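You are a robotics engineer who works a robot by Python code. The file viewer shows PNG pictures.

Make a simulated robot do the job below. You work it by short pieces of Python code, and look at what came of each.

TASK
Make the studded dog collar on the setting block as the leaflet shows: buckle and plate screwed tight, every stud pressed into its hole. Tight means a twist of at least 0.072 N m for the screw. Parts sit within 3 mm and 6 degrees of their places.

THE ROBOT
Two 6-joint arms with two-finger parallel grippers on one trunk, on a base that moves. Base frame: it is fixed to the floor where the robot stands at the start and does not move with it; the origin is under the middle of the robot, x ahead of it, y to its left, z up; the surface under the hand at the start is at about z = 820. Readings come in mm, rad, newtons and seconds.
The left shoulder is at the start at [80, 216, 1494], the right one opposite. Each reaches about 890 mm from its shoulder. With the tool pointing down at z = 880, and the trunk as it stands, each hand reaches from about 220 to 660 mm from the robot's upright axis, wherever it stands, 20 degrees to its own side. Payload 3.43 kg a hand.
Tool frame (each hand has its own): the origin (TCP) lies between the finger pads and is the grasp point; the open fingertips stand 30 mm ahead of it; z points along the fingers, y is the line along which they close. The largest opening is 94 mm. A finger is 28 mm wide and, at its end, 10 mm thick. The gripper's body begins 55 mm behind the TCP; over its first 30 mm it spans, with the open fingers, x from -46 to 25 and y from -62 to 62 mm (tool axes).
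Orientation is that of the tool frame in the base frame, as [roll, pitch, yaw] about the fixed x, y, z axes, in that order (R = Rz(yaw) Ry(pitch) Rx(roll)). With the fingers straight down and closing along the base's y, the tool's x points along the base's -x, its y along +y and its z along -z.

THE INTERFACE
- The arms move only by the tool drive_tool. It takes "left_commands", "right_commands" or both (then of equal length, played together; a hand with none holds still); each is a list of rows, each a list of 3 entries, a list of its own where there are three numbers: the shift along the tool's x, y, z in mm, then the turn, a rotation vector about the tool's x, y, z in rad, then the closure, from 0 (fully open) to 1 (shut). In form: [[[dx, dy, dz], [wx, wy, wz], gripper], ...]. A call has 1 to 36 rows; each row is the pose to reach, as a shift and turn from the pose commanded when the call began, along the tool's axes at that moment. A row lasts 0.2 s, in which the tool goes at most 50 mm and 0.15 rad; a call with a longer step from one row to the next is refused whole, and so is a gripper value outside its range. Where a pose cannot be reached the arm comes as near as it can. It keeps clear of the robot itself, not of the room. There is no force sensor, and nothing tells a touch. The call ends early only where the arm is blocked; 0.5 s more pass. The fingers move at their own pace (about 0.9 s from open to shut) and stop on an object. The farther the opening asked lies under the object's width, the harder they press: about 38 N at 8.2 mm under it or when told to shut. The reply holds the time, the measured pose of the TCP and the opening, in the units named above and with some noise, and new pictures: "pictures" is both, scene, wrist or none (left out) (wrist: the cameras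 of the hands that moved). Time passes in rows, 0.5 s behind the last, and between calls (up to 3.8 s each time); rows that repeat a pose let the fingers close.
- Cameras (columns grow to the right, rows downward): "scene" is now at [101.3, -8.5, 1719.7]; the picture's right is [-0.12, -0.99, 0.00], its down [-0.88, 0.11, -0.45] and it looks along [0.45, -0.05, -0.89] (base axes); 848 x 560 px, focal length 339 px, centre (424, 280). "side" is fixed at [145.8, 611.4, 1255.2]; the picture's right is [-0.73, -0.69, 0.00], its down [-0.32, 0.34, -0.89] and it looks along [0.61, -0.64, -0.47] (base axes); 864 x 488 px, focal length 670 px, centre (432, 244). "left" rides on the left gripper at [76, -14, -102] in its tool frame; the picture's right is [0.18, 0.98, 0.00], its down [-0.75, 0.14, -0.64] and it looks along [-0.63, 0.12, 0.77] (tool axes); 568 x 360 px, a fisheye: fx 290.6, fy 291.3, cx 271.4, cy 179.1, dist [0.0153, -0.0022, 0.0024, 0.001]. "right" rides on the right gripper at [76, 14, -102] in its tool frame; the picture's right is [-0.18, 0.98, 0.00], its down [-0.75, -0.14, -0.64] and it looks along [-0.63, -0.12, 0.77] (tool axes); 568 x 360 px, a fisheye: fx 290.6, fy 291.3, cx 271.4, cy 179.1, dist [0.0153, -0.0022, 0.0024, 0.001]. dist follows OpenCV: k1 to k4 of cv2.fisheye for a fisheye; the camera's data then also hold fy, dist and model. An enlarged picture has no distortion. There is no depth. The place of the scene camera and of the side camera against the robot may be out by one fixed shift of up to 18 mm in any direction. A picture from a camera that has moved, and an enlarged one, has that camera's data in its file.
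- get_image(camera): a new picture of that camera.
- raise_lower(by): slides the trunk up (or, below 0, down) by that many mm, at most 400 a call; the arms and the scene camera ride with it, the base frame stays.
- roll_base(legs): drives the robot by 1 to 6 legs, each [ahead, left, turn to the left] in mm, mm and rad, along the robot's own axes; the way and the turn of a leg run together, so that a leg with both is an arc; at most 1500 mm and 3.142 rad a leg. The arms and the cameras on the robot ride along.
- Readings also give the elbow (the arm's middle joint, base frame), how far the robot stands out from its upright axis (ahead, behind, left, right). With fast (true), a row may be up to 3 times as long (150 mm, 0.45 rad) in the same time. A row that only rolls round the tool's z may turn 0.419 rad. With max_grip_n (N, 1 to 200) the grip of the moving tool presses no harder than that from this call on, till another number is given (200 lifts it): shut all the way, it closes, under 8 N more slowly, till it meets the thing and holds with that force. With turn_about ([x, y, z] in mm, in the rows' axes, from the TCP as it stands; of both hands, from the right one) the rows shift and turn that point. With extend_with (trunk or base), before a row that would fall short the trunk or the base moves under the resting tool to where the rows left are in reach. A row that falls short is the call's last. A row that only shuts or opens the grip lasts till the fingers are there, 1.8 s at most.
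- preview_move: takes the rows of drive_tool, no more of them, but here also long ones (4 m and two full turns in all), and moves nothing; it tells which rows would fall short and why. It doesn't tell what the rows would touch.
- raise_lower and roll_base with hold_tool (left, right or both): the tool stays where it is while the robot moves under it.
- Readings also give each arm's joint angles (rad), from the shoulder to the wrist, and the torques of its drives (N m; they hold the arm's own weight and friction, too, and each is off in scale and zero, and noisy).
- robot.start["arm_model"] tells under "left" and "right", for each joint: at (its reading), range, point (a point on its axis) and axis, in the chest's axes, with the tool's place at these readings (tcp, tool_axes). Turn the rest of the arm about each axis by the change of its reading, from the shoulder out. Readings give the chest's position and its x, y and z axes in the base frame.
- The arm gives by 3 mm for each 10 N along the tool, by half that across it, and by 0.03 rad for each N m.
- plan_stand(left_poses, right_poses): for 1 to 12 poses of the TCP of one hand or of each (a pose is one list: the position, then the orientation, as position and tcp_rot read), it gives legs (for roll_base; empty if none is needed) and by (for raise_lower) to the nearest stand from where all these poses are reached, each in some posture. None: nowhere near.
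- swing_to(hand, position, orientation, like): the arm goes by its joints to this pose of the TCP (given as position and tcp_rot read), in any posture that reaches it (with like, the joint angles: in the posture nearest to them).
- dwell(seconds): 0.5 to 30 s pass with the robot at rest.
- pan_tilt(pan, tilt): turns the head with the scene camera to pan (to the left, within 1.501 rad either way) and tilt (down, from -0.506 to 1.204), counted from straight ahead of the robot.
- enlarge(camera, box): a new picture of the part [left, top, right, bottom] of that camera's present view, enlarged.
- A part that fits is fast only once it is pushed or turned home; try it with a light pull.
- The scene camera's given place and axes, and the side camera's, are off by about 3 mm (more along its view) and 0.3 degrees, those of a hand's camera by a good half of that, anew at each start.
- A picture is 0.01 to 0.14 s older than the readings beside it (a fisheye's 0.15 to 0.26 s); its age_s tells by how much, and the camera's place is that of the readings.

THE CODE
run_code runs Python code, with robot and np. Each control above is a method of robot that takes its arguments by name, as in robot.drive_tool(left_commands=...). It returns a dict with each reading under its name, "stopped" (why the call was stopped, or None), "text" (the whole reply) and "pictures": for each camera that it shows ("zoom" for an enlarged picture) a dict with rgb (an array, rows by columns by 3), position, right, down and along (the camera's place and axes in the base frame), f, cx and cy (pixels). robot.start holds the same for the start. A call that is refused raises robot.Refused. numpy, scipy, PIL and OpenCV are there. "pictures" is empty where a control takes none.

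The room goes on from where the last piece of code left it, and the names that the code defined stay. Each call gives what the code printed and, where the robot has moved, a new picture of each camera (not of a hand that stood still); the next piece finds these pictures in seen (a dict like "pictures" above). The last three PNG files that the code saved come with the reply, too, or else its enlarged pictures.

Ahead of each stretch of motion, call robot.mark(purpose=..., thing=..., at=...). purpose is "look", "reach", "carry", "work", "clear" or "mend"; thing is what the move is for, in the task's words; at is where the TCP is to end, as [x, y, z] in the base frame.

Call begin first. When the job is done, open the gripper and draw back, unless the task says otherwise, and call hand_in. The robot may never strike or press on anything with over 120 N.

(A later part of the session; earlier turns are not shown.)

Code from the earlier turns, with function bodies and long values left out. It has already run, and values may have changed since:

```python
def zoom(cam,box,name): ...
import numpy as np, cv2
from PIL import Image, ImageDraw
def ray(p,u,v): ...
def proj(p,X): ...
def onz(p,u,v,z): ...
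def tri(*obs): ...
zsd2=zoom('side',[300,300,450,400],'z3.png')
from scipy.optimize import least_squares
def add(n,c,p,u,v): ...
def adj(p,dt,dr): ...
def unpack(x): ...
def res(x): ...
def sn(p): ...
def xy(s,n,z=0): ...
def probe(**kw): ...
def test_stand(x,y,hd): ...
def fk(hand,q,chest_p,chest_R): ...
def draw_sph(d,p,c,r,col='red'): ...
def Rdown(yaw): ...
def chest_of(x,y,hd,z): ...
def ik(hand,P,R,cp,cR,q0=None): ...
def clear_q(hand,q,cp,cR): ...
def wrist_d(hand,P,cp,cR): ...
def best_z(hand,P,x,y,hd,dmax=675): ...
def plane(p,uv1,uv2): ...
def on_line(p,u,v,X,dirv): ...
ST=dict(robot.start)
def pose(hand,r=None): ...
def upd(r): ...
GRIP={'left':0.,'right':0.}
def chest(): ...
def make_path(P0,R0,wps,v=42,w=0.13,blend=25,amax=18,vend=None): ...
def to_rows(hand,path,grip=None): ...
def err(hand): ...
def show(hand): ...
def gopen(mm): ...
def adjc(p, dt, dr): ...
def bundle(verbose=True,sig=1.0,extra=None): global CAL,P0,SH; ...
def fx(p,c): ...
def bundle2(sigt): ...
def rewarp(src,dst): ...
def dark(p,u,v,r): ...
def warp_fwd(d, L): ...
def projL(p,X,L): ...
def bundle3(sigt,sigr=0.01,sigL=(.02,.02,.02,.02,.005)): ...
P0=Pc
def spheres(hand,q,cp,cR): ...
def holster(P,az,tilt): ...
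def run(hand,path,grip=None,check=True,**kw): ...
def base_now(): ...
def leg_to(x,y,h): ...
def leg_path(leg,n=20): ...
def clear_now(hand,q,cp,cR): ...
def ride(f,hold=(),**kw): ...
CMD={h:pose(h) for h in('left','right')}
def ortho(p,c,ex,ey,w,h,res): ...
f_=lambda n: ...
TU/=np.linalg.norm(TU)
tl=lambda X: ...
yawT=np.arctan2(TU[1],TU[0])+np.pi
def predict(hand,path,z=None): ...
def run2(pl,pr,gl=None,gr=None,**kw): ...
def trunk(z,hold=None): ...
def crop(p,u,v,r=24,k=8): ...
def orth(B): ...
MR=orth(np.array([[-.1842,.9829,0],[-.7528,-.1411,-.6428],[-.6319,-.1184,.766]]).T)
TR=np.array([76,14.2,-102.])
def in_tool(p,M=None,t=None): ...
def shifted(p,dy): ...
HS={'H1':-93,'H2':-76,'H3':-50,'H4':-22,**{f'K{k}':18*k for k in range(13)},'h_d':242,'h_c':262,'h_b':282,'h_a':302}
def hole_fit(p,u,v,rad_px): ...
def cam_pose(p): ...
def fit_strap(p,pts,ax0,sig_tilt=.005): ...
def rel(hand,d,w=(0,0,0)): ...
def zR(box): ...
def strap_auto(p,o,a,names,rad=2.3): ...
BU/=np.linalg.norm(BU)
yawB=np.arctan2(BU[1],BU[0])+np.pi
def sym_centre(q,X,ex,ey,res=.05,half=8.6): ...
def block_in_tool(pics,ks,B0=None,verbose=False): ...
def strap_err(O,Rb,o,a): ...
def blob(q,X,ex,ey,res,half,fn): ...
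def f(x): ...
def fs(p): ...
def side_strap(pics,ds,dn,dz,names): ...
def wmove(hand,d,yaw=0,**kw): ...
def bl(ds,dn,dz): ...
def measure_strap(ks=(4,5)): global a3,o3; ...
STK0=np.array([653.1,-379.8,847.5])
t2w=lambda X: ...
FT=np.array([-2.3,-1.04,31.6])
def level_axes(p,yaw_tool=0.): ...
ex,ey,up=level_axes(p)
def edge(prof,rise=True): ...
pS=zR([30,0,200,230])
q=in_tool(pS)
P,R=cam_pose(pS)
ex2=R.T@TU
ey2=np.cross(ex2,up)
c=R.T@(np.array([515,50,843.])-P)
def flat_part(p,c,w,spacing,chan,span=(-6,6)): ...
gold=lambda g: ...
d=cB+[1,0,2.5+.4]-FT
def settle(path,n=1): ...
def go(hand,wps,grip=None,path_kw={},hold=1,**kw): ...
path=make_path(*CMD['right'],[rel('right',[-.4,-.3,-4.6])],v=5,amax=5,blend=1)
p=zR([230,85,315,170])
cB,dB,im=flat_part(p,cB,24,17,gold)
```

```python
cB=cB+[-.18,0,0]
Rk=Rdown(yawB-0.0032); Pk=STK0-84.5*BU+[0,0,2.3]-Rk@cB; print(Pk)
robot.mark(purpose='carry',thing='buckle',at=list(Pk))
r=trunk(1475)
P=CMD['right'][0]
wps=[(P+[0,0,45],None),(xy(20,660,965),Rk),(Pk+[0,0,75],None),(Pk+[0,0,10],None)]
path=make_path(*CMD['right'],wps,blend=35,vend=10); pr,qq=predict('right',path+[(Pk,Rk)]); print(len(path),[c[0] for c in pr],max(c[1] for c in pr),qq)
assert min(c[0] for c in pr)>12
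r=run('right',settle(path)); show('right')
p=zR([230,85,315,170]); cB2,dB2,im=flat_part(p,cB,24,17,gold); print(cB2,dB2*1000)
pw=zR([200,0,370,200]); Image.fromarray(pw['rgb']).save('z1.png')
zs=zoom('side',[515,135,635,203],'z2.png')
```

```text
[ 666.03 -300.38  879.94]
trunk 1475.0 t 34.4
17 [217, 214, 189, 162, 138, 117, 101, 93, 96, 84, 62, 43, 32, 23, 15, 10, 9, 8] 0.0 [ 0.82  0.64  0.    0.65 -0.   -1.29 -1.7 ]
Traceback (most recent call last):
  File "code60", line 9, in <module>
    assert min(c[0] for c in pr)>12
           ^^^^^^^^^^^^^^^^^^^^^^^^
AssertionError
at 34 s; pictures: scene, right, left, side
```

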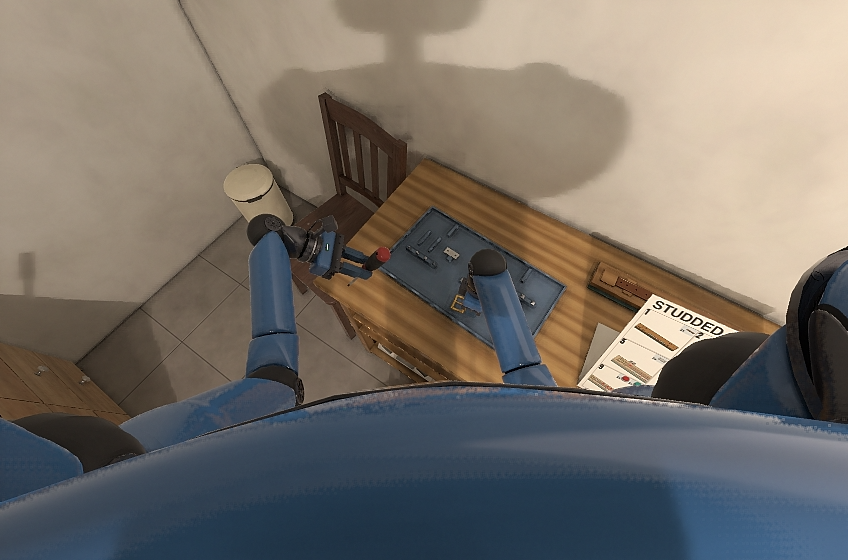

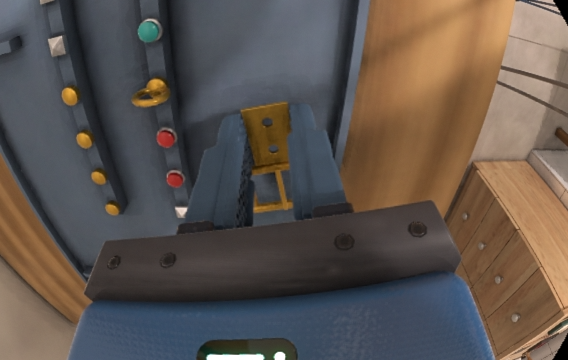

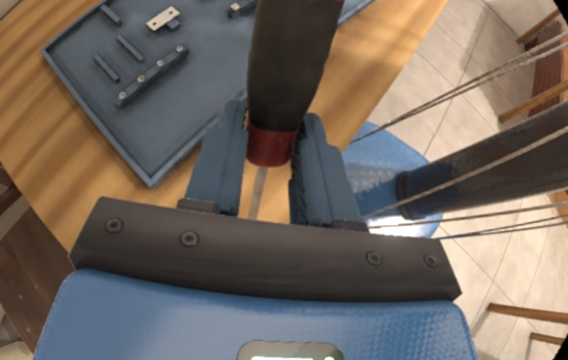

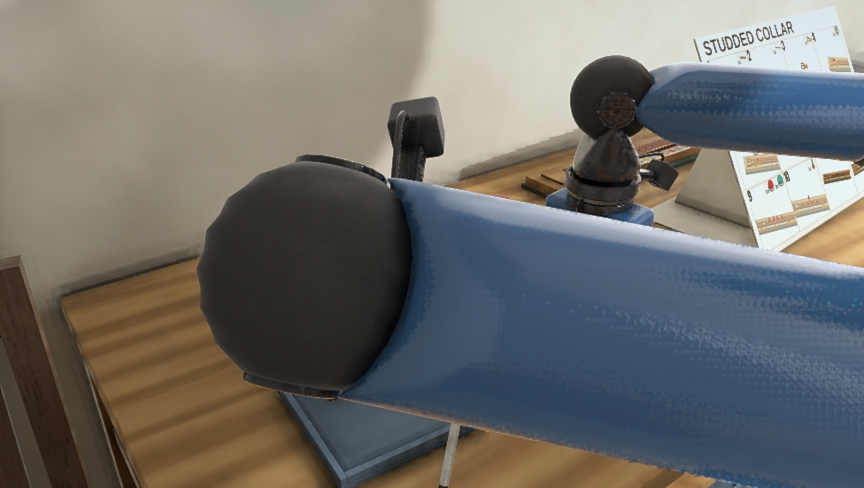

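```python
b=base_now()
def clr(P,z,R=None,b=None):
    b=base_now() if b is None else b; cp,cR=chest_of(*b,z); q=np.array([.8,.7,0,.6,0,-1.3,-1.7]); o=[]
    for up in(0,15,30,60):
        q,e=ik('right',P+[0,0,up],Rk if R is None else R,cp,cR,q); o.append(round(clear_q('right',q,cp,cR)))
        if up==0: j4=round(q[3],2); e0=round(e,1)
    return min(o),j4,e0
for n,s_,z in(('buckle',-84.5,880),('H1',-93,882),('H2',-76,882),('plate',-36,880),('H3',-50,882),('H4',-22,882)):
    P=STK0+s_*BU; P[2]=z; print(n,[(t,clr(P,t)) for t in(1480,1486,1492,1498)])
for n in('s4','s3','s2','s1','pl1'):
    P=P0[n].copy(); P[2]=868 if n[0]=='s' else 863; print(n,P,best_z('right',P,*b,680))
```

```text
buckle [(1480, (14, np.float64(0.6), np.float64(0.0))), (1486, (20, np.float64(0.55), np.float64(0.0))), (1492, (25, np.float64(0.47), np.float64(0.0))), (1498, (31, np.float64(0.37), np.float64(0.0)))]
H1 [(1480, (15, np.float64(0.63), np.float64(0.0))), (1486, (20, np.float64(0.58), np.float64(0.0))), (1492, (26, np.float64(0.52), np.float64(0.0))), (1498, (31, np.float64(0.43), np.float64(0.0)))]
H2 [(1480, (14, np.float64(0.61), np.float64(0.0))), (1486, (20, np.float64(0.55), np.float64(0.0))), (1492, (26, np.float64(0.48), np.float64(0.0))), (1498, (31, np.float64(0.38), np.float64(0.0)))]
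plate [(1480, (21, np.float64(0.49), np.float64(0.0))), (1486, (26, np.float64(0.39), np.float64(0.0))), (1492, (32, np.float64(0.22), np.float64(0.8))), (1498, (38, np.float64(0.22), np.float64(4.0)))]
H3 [(1480, (18, np.float64(0.55), np.float64(0.0))), (1486, (24, np.float64(0.48), np.float64(0.0))), (1492, (29, np.float64(0.39), np.float64(0.0))), (1498, (36, np.float64(0.22), np.float64(1.0)))]
H4 [(1480, (24, np.float64(0.45), np.float64(0.0))), (1486, (29, np.float64(0.34), np.float64(0.0))), (1492, (35, np.float64(0.22), np.float64(2.0))), (1498, (41, np.float64(0.22), np.float64(5.1)))]
s4 [523.65 220.8  868.  ] (1509, np.float64(518.3144497590494))
s3 [531.05 249.99 868.  ] (np.float64(1480.9167216398553), np.float64(544.0624488113408))
s2 [538.56 279.38 868.  ] (np.float64(1443.0953818194696), np.float64(570.4642042721883))
s1 [545.99 308.61 868.  ] (np.float64(1398.429020581687), np.float64(597.0728201511471))
pl1 [584.86 198.99 863.  ] (np.float64(1467.1084391329937), np.float64(550.5564946604712))
at 34 s; pictures: none, as the robot has not moved
```

```python
r=trunk(1488)
P=CMD['right'][0]
wps=[(P+[0,0,30],None),(xy(20,660,960),Rk),(Pk+[0,0,65],None),(Pk+[0,0,10],None)]
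path=make_path(*CMD['right'],wps,blend=35,vend=10); pr,qq=predict('right',path+[(Pk,Rk)]); print(len(path),[c[0] for c in pr],max(c[1] for c in pr),qq)
assert min(c[0] for c in pr)>12
r=run('right',settle(path)); show('right')
p=zR([230,85,315,170]); cB2,dB2,im=flat_part(p,cB,24,17,gold); print(cB2,dB2*1000)
pw=zR([200,0,370,200]); Image.fromarray(pw['rgb']).save('z1.png')
zs=zoom('side',[515,135,635,203],'z2.png')
```

```text
trunk 1488.0 t 35.2
16 [218, 206, 178, 151, 128, 109, 97, 95, 94, 71, 51, 37, 30, 24, 21, 20, 21] 0.0 [ 0.82  0.68  0.    0.53 -0.   -1.21 -1.7 ]
right P [ 670.3 -302.6  890.5] err [ 4.27 -2.22  0.56] mrad [2.43 2.2  1.44] open 23.7 q [0.831, 0.677, 0.0, 0.588, 0.0, -1.269, -1.709] chest z 1485.7 t 38.7
[-3.98 -0.99 30.41] [1000.     -1.91    1.19]
at 39 s; pictures: scene, right, left, side, z1.png, z2.png
```

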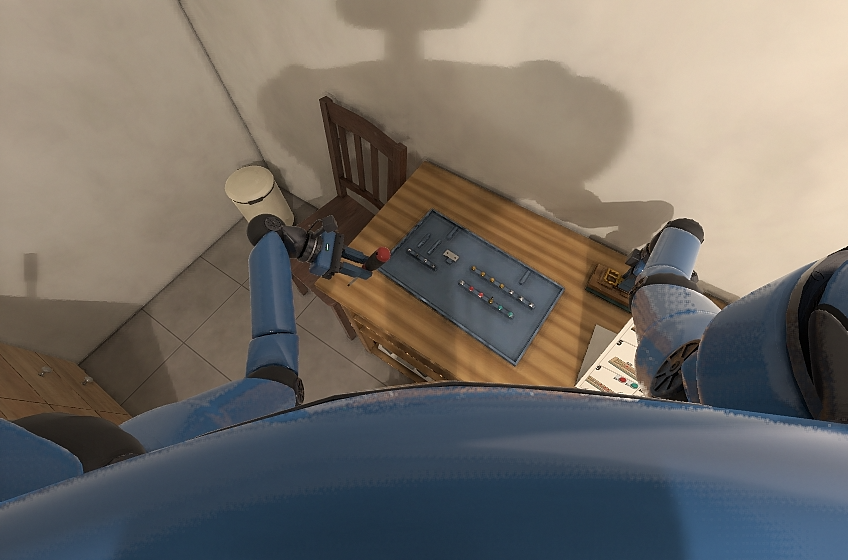

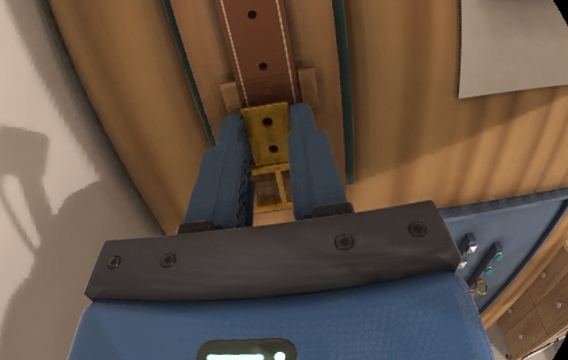

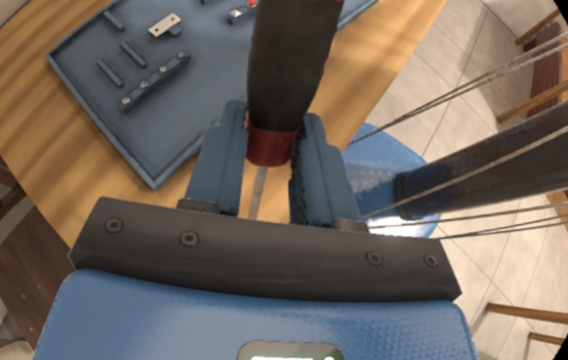

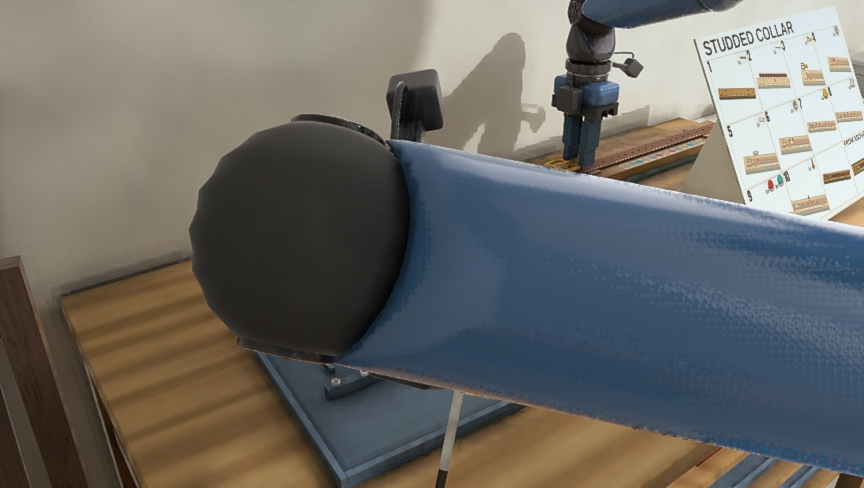

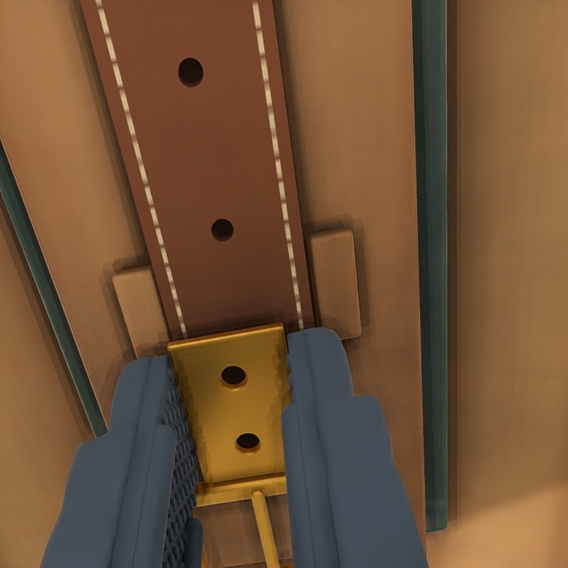

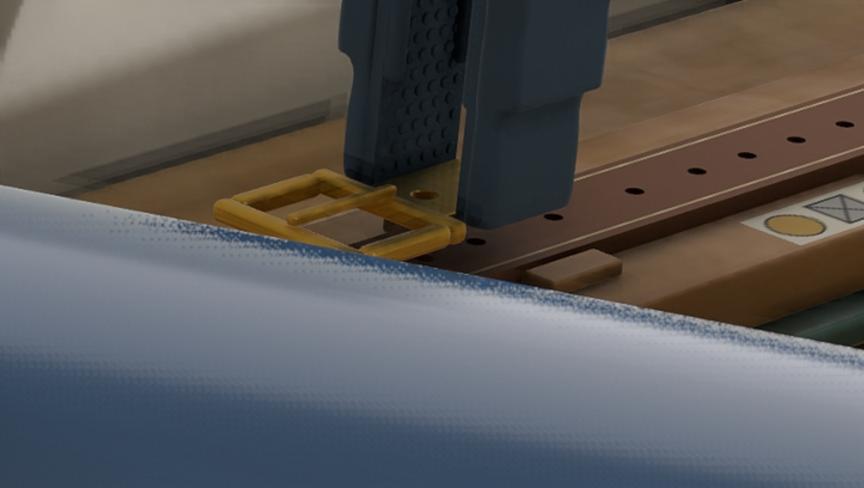

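```python
def strap_in_tool(pics,names,guess=None):
    p=pics[0]; P,R=cam_pose(p); o=R.T@(STK0-P); a=R.T@BU
    if guess is not None: o,a=guess
    up=R.T@[0,0,1.]; a0=R.T@BU; sd=np.cross(up,a0); sm=np.mean([HS[n] for n in names])
    for it in range(3):
        ob=[]
        for p in pics:
            q=in_tool(p)
            for n in names:
                X=o+HS[n]*a; uv=proj(q,X); rp=2.3*p['f']/np.dot(X-TR,MR[:,2])
                if min(uv)<rp*1.5 or max(uv)>568-rp*1.5: continue
                r=blob(q,X,a,np.cross(a,up),.04,7 if it==0 else 4,lambda im:im[...,0]<.78*np.median(np.r_[im[0,:,0],im[-1,:,0],im[:,0,0],im[:,-1,0]]))
                if r is not None and abs(r[1][0]-4.6)<.35 and abs(r[1][1]-4.6)<.35: ob.append((q,n,proj(q,r[0])))
        def mk(x):
            an=a0+x[3]/1e3*sd+x[4]/1e3*up; an/=np.linalg.norm(an); return x[:3]-sm*an,an
        def f(x):
            on,an=mk(x); return np.r_[np.concatenate([proj(q,on+HS[n]*an)-uv for q,n,uv in ob])/.1,x[3]/10,x[4]/2.5,(x[2]-(R.T@(STK0+sm*BU-P))[2])/1.5]
        s=least_squares(f,np.r_[o+sm*a,0,0]); o,a=mk(s.x)
    print('holes',[x[1] for x in ob],'rms',round(float(np.sqrt(np.mean(s.fun[:-3]**2))*.1),3),'turn',s.x[3:],'K0 world',P+R@o)
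    return o,a,up
pw2=zR([100,0,440,110])
o,a,up=strap_in_tool([pw,pw2],['H3','H4','K0'])
cBk=cB2+[-.18,0,0]; tg=o-84.5*a; print('target',tg,'part',cBk,'diff',tg-cBk,a*1000,dB2*1000,up*1000)
Image.fromarray(pw2['rgb']).save('z1.png')
```

```text
holes ['H3', 'H4', 'H3', 'H4', 'K0'] rms 0.057 turn [-0.39  0.09] K0 world [ 653.51 -379.97  847.82]
target [-4.72  1.46 45.55] part [-4.16 -0.99 30.41] diff [-0.56  2.45 15.15] [1000.     -1.45    1.1 ] [1000.     -1.91    1.19] [   1.19    3.17 -999.99]
at 39 s; pictures: z1.png
```

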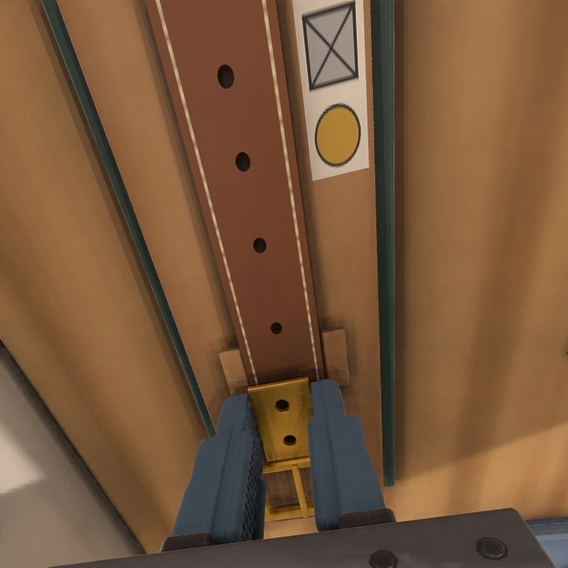

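```python
r=go('right',[rel('right',[-.56,2.45,6]),rel('right',[-.56,2.45,11.3])],path_kw=dict(v=6,amax=5,blend=2,vend=3))
def buckle_check():
    p=zR([230,85,315,170]); c,d,im=flat_part(p,cB2,24,17,gold); c=c+[-.18,0,0]
    o,a,up=strap_in_tool([zR([200,0,370,200]),zR([100,0,440,110])],['H3','H4','K0','K1'])
    tg=o-84.5*a; print('part',c,'diff',tg-c,'yaw',(a[1]-d[1])*1000); Image.fromarray(im).save('z1.png'); return tg-c
e=buckle_check(); print(ST['right_joint torques'])
```

```text
right P [ 665.3 -298.9  880.4] err [1.58 0.49 1.76] mrad [ 1.44  2.37 -0.56] open 23.7 q [0.833, 0.686, 0.0, 0.532, 0.0, -1.222, -1.709] chest z 1485.7 t 39.9
holes ['H3', 'H4', 'H3', 'H4', 'K0', 'K1'] rms 0.06 turn [-1.34 -0.93] K0 world [ 651.69 -378.85  847.42]
part [-4.12 -0.98 30.32] diff [-0.54 -0.84  3.26] yaw -0.19893853783917215
[0.17, 17.91, 1.7, 7.7, -0.08, -0.16, -0.03]
at 40 s; pictures: scene, right, side, z1.png
```

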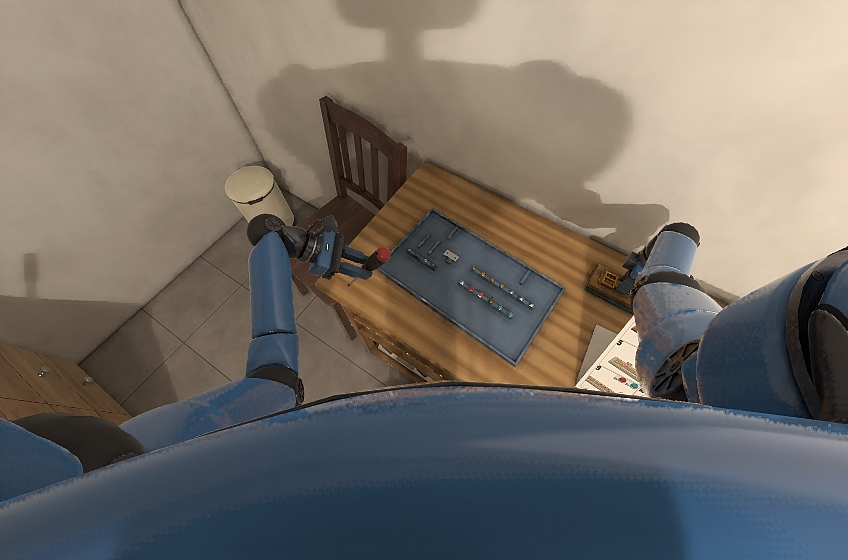

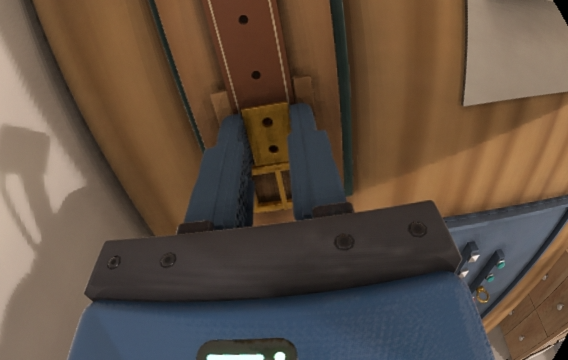

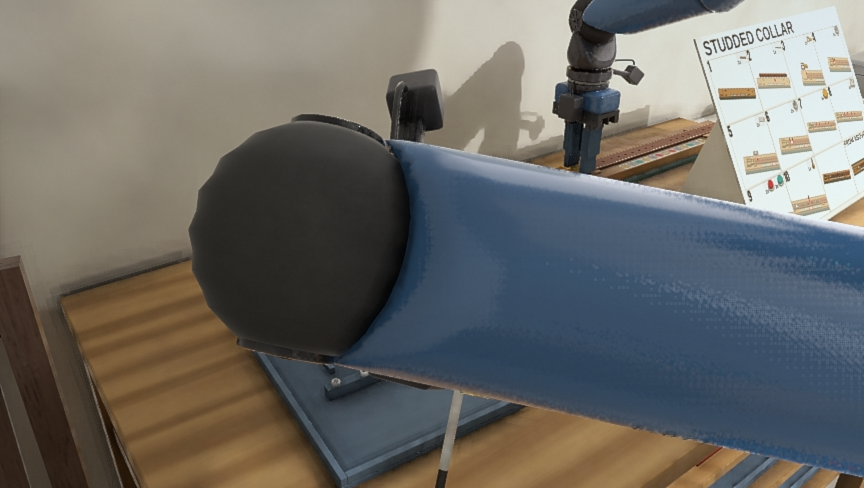

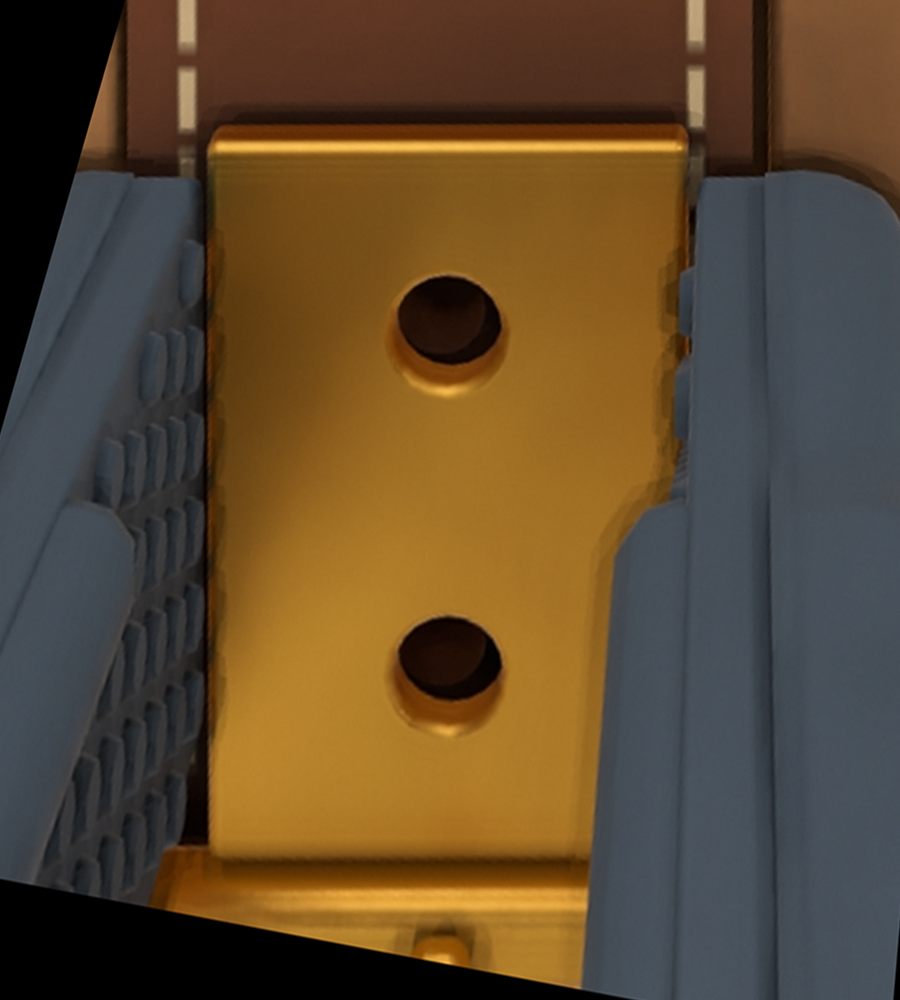

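```python
r=run('right',[rel('right',[-.54,-.8,0]),rel('right',[-.54,-.8,.6]),rel('right',[-.54,-.8,1.2]),rel('right',[-.54,-.8,1.2])]); show('right')
e=buckle_check(); print(ST['right_joint torques'])
```

```text
right P [ 666.  -300.7  879.6] err [ 1.4  -1.7   2.16] mrad [0.46 2.55 1.44] open 23.7 q [0.831, 0.702, 0.0, 0.501, 0.002, -1.204, -1.707] chest z 1485.8 t 40.8
holes ['H3', 'H4', 'H3', 'H4', 'K0', 'K1'] rms 0.053 turn [-3.13 -0.2 ] K0 world [ 654.14 -379.61  847.02]
part [-4.09 -0.99 30.27] diff [ 0.4  -0.06  1.98] yaw -0.0012562748759083198
[0.46, 17.69, 1.61, 7.25, -0.04, -0.2, -0.08]
at 41 s; pictures: scene, side, z1.png
```

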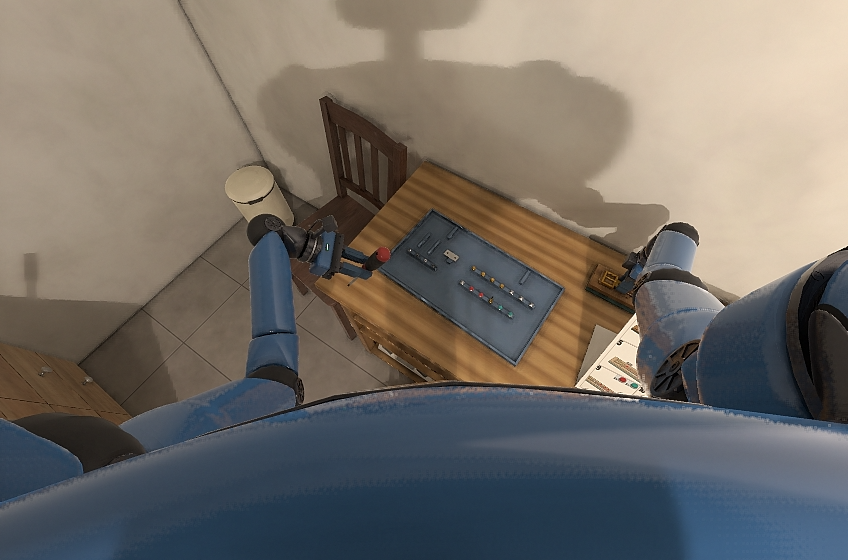

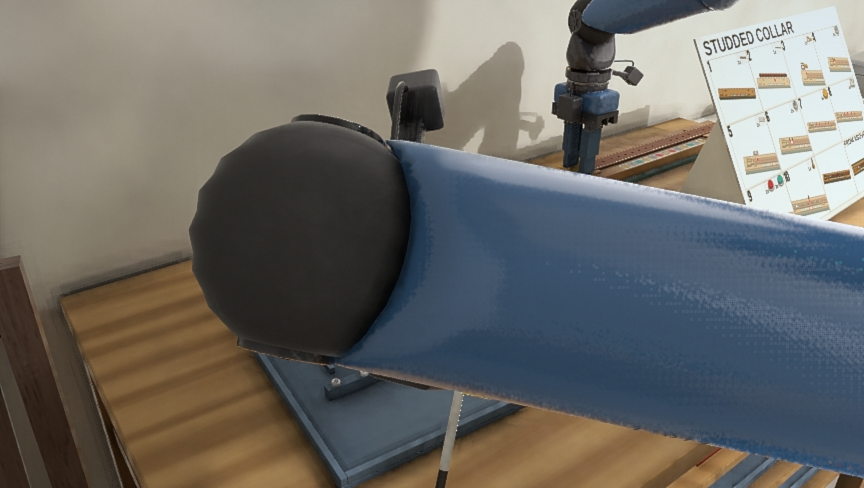

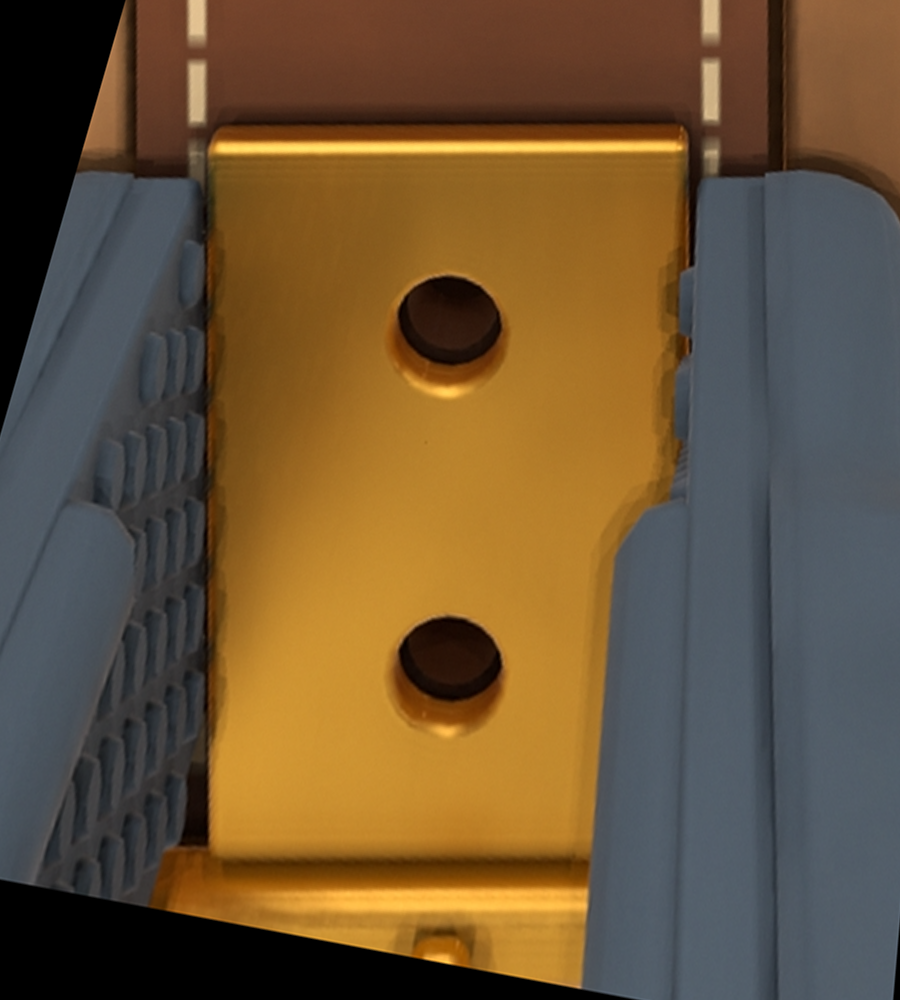

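```python
CMD['right']=(CMD['right'][0]+[1.5,-1.2,1.5],CMD['right'][1])
robot.mark(purpose='clear',thing='buckle',at=list(CMD['right'][0]+[0,0,50]))
r=run('right',[rel('right',[0,0,-.3])],gopen(31))
pb=[zR([230,85,315,170])]; c_,d_,im=flat_part(pb[0],cB2,24,17,gold); o,a,up=strap_in_tool([zR([200,0,370,200]),zR([100,0,440,110])],['H3','H4','K0','K1']); print('buckle vs strap',o-84.5*a-c_+[.18,0,0],(a[1]-d_[1])*1000)
RS=Rdown(yawT-.005); GX=np.array([-8.0,-1.03,31.9])
def screw_grasp(n):
    X=P0[n].copy(); X[2]=836.5; return X-RS@GX
G4=screw_grasp('s4'); print(G4)
P=CMD['right'][0]
wps=[(P+[0,0,65],None),(xy(0,680,950),RS),(G4+[0,0,55],None),(G4+[0,0,16],None)]
path=make_path(*CMD['right'],wps,blend=35,vend=10); pr,qq=predict('right',path); print(len(path),[c[0] for c in pr],max(c[1] for c in pr))
assert min(c[0] for c in pr)>12
robot.mark(purpose='reach',thing='screw',at=list(G4))
r=run('right',settle(path),[GRIP['right']]*3+[gopen(22)]*(len(path)-2)); show('right')
p=zR([225,60,325,225]); Image.fromarray(p['rgb']).save('z1.png'); Image.fromarray(im).save('z2.png')
```

```text
holes ['H3', 'H4', 'H3', 'H4', 'K0', 'K1'] rms 0.048 turn [-3.84  0.13] K0 world [ 654.13 -379.64  847.05]
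buckle vs strap [0.39 0.1  1.99] 0.8504196833691497
[520.61 213.33 868.4 ]
18 [20, 26, 36, 49, 69, 92, 116, 138, 162, 184, 205, 225, 244, 260, 274, 284, 287, 288] 0.0
right P [519.8 212.7 885. ] err [-0.81 -0.63  0.6 ] mrad [-2.59 -2.    2.23] open 21.4 q [-0.234, 0.48, 0.0, 0.915, -0.003, -1.396, -0.564] chest z 1486.9 t 45.8
at 46 s; pictures: scene, right, side, z1.png, z2.png
```

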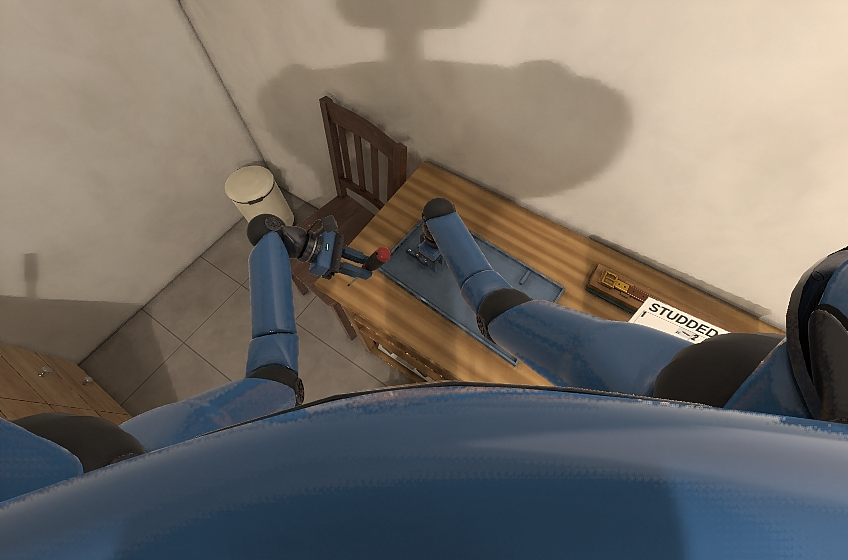

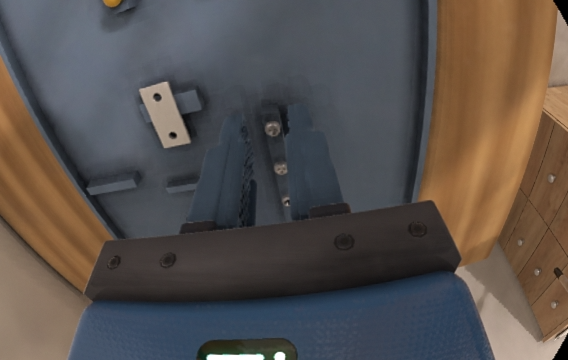

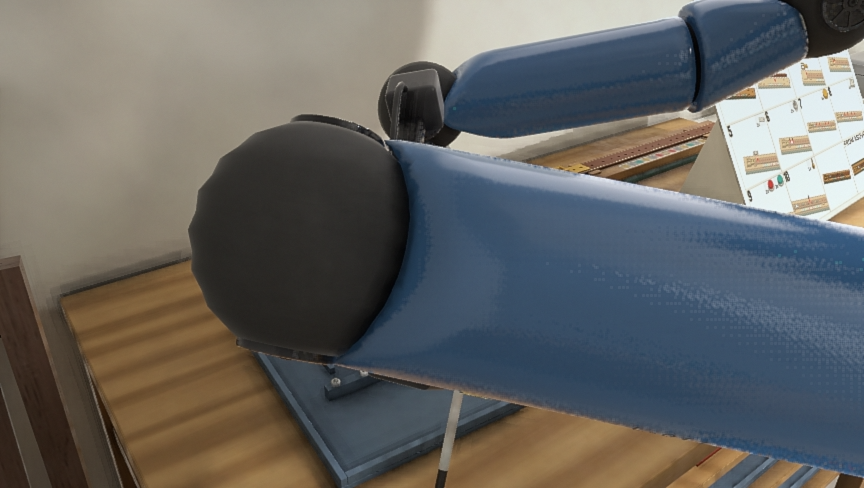

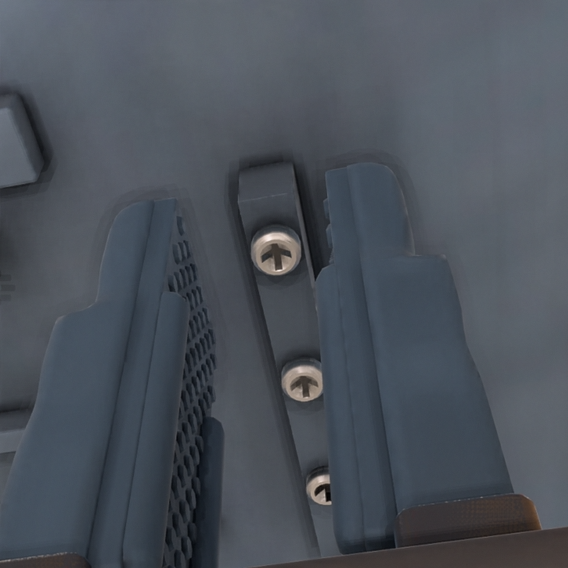

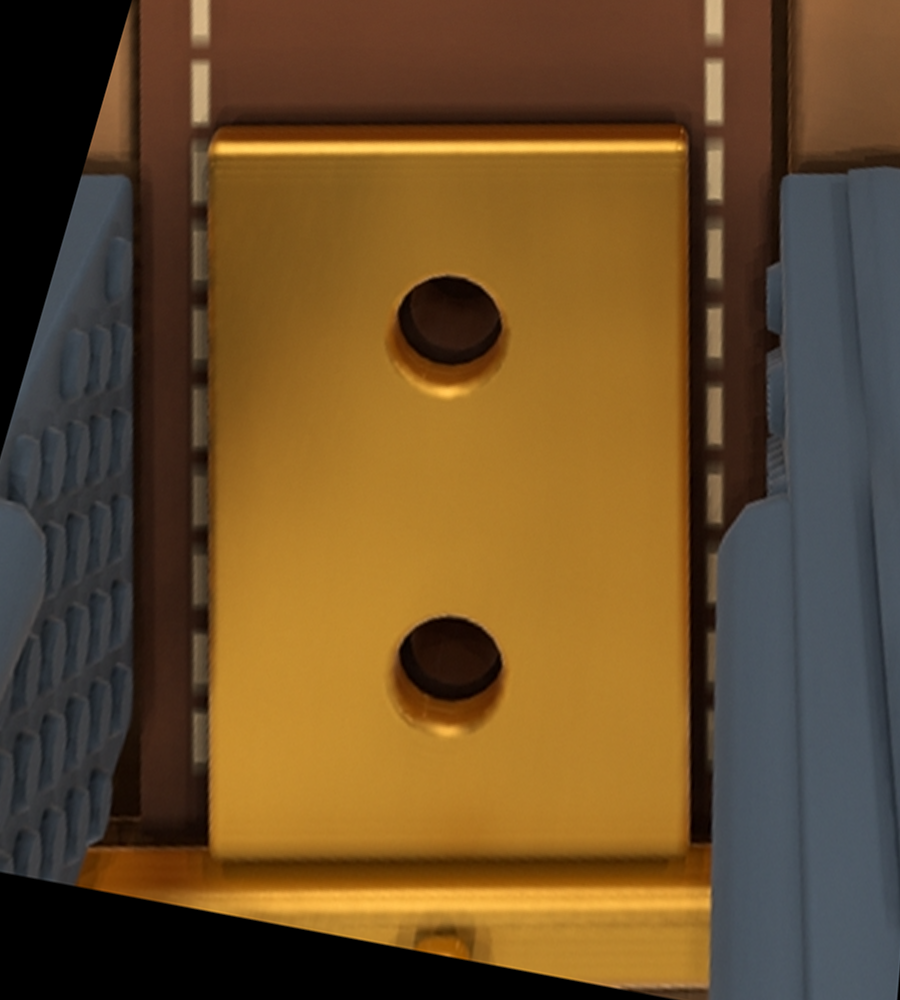

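```python
p=zR([250,95,300,185]); q=in_tool(p); ex,ey,up=level_axes(p); P,R=cam_pose(p); print(P)
c=np.array([-18,1.,44.])
im=ortho(q,c,ey,-ex,500,1200,.05); im=np.clip(im*1.3,0,255).astype(np.uint8)
Image.fromarray(im).save('z1.png')
z=zsd2; Image.fromarray(z['rgb']).crop((460,200,720,340)).resize((1040,560),Image.BICUBIC).save('z2.png'); print(z['f'],np.dot(P0['s3']-fx(z,'side')['position'],z['along']),ray(fx(z,'side'),512,300)[1])
```

```text
[518.14 211.93 885.75]
3271.5 663.6830281259379 [ 0.58 -0.53 -0.61]
at 46 s; pictures: z1.png, z2.png
```

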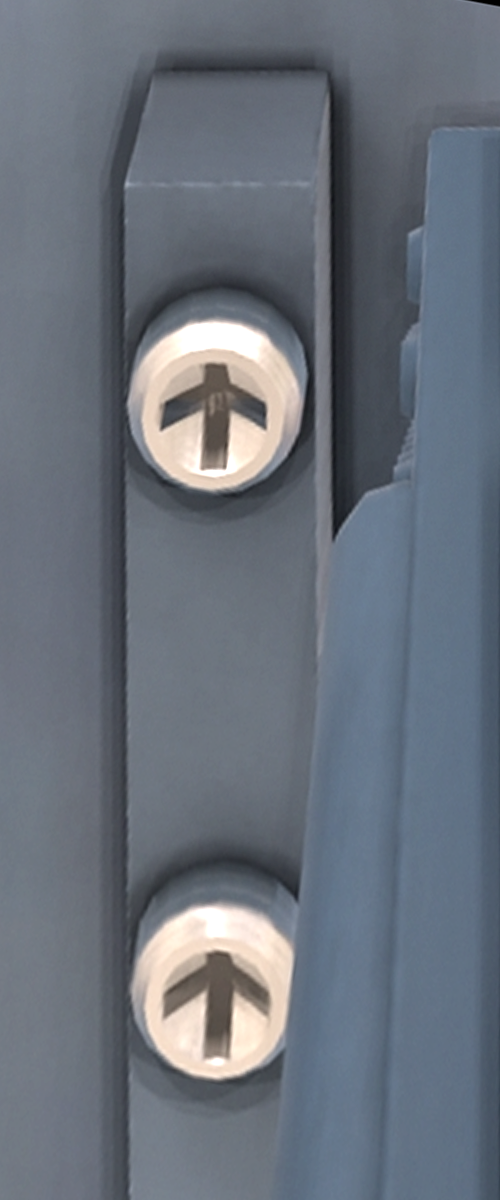

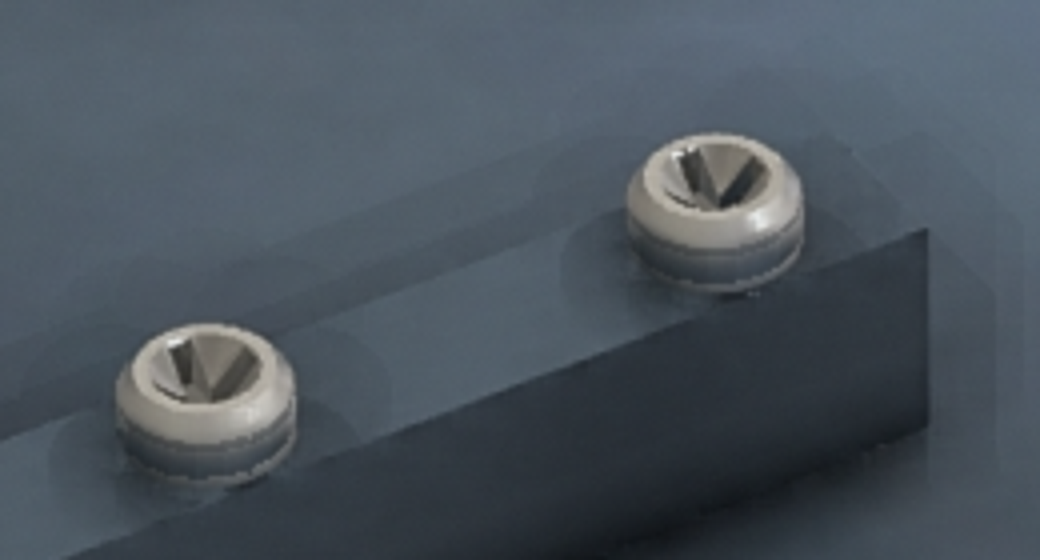

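```python
def descend_grip(d,gr=1.0,**kw):
    d=np.array(d,float)
    path=make_path(*CMD['right'],[rel('right',[d[0],d[1],d[2]*.5]),rel('right',d)],v=10,amax=7,blend=3,vend=4)
    r=run('right',settle(path),[GRIP['right']]*len(path)+[gr],**kw); show('right'); print(ST['right_joint torques']); return r
r=descend_grip([-2.8,-.1,19.4])
def view_held(c,name='z1.png',box=[245,105,290,165],gain=1.4,w=400,h=500,res=.04):
    p=zR(box); q=in_tool(p); ex,ey,up=level_axes(p)
    im=np.clip(ortho(q,np.array(c,float),ey,-ex,w,h,res)*gain,0,255).astype(np.uint8)
    if name: Image.fromarray(im).resize((w*2,h*2),Image.BICUBIC).save(name)
    return p,im
p,im=view_held([-8,-1.03,27.7]); print(cam_pose(p)[0])
```

```text
right P [521.2 214.8 862.8] err [-0.23 -1.21 -2.2 ] mrad [-4.27 -0.53  4.23] open 9.9 q [-0.237, 0.532, 0.0, 0.757, -0.003, -1.29, -0.562] chest z 1486.9 t 47.5
[0.63, 16.74, 1.67, 8.15, -0.14, -0.05, -0.06]
[520.75 217.16 863.94]
at 48 s; pictures: scene, right, side, z1.png
```

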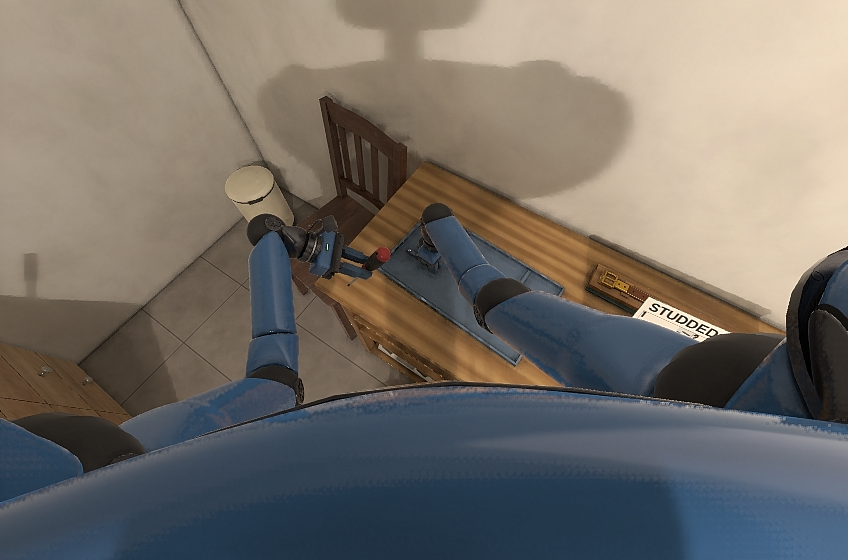

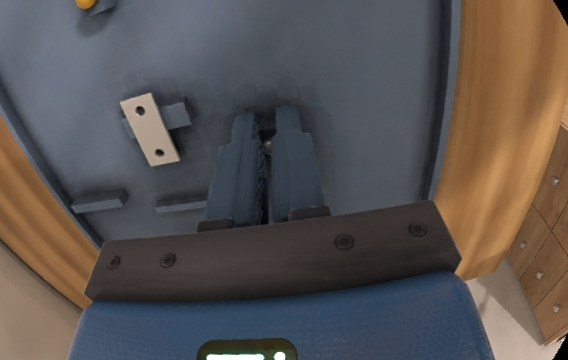

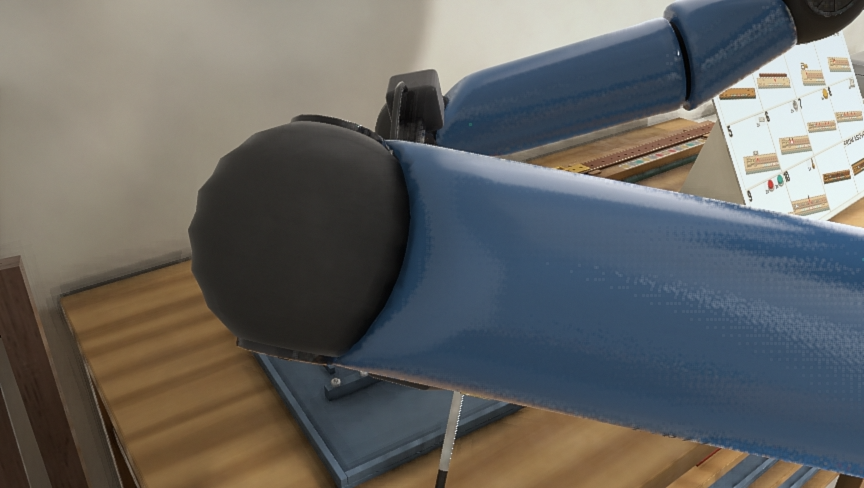

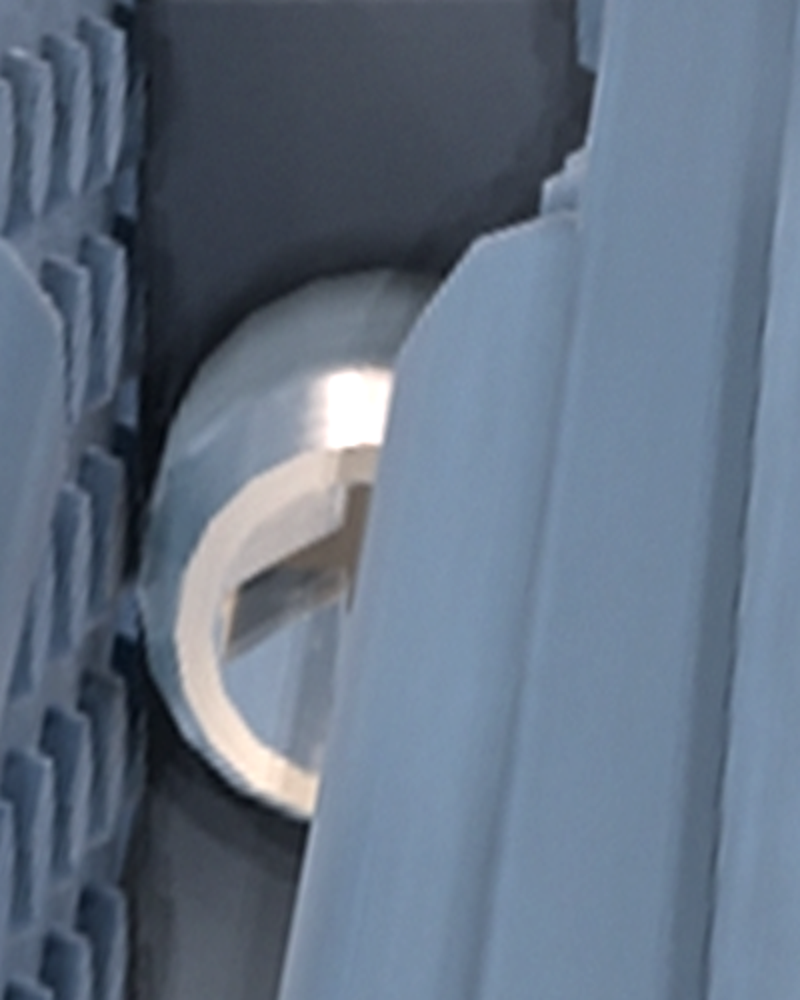

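```python
robot.mark(purpose='mend',thing='screw',at=list(CMD['right'][0]+[0,0,2.4]))
P=CMD['right']; t=rel('right',[-1.0,0,-2.3])
r=run('right',[P,P,t,t],gopen(20)); show('right'); print(ST['right_joint torques'])
p=zR([245,95,300,205]); q=in_tool(p); ex,ey,up=level_axes(p); P,R=cam_pose(p); print(P)
im=np.clip(ortho(q,np.array([-18,-1.03,27.7]),ey,-ex,500,1200,.05)*1.4,0,255).astype(np.uint8); Image.fromarray(im).save('z1.png')
```

```text
right P [520.9 217.8 865.5] err [-0.78  0.82 -1.8 ] mrad [-4.27 -0.51 -1.77] open 19.9 q [-0.237, 0.531, 0.0, 0.764, -0.002, -1.297, -0.557] chest z 1486.9 t 49.1
[0.26, 16.44, 1.69, 7.32, -0.06, -0.07, -0.06]
[520.   217.15 865.84]
at 49 s; pictures: scene, right, side, z1.png
```

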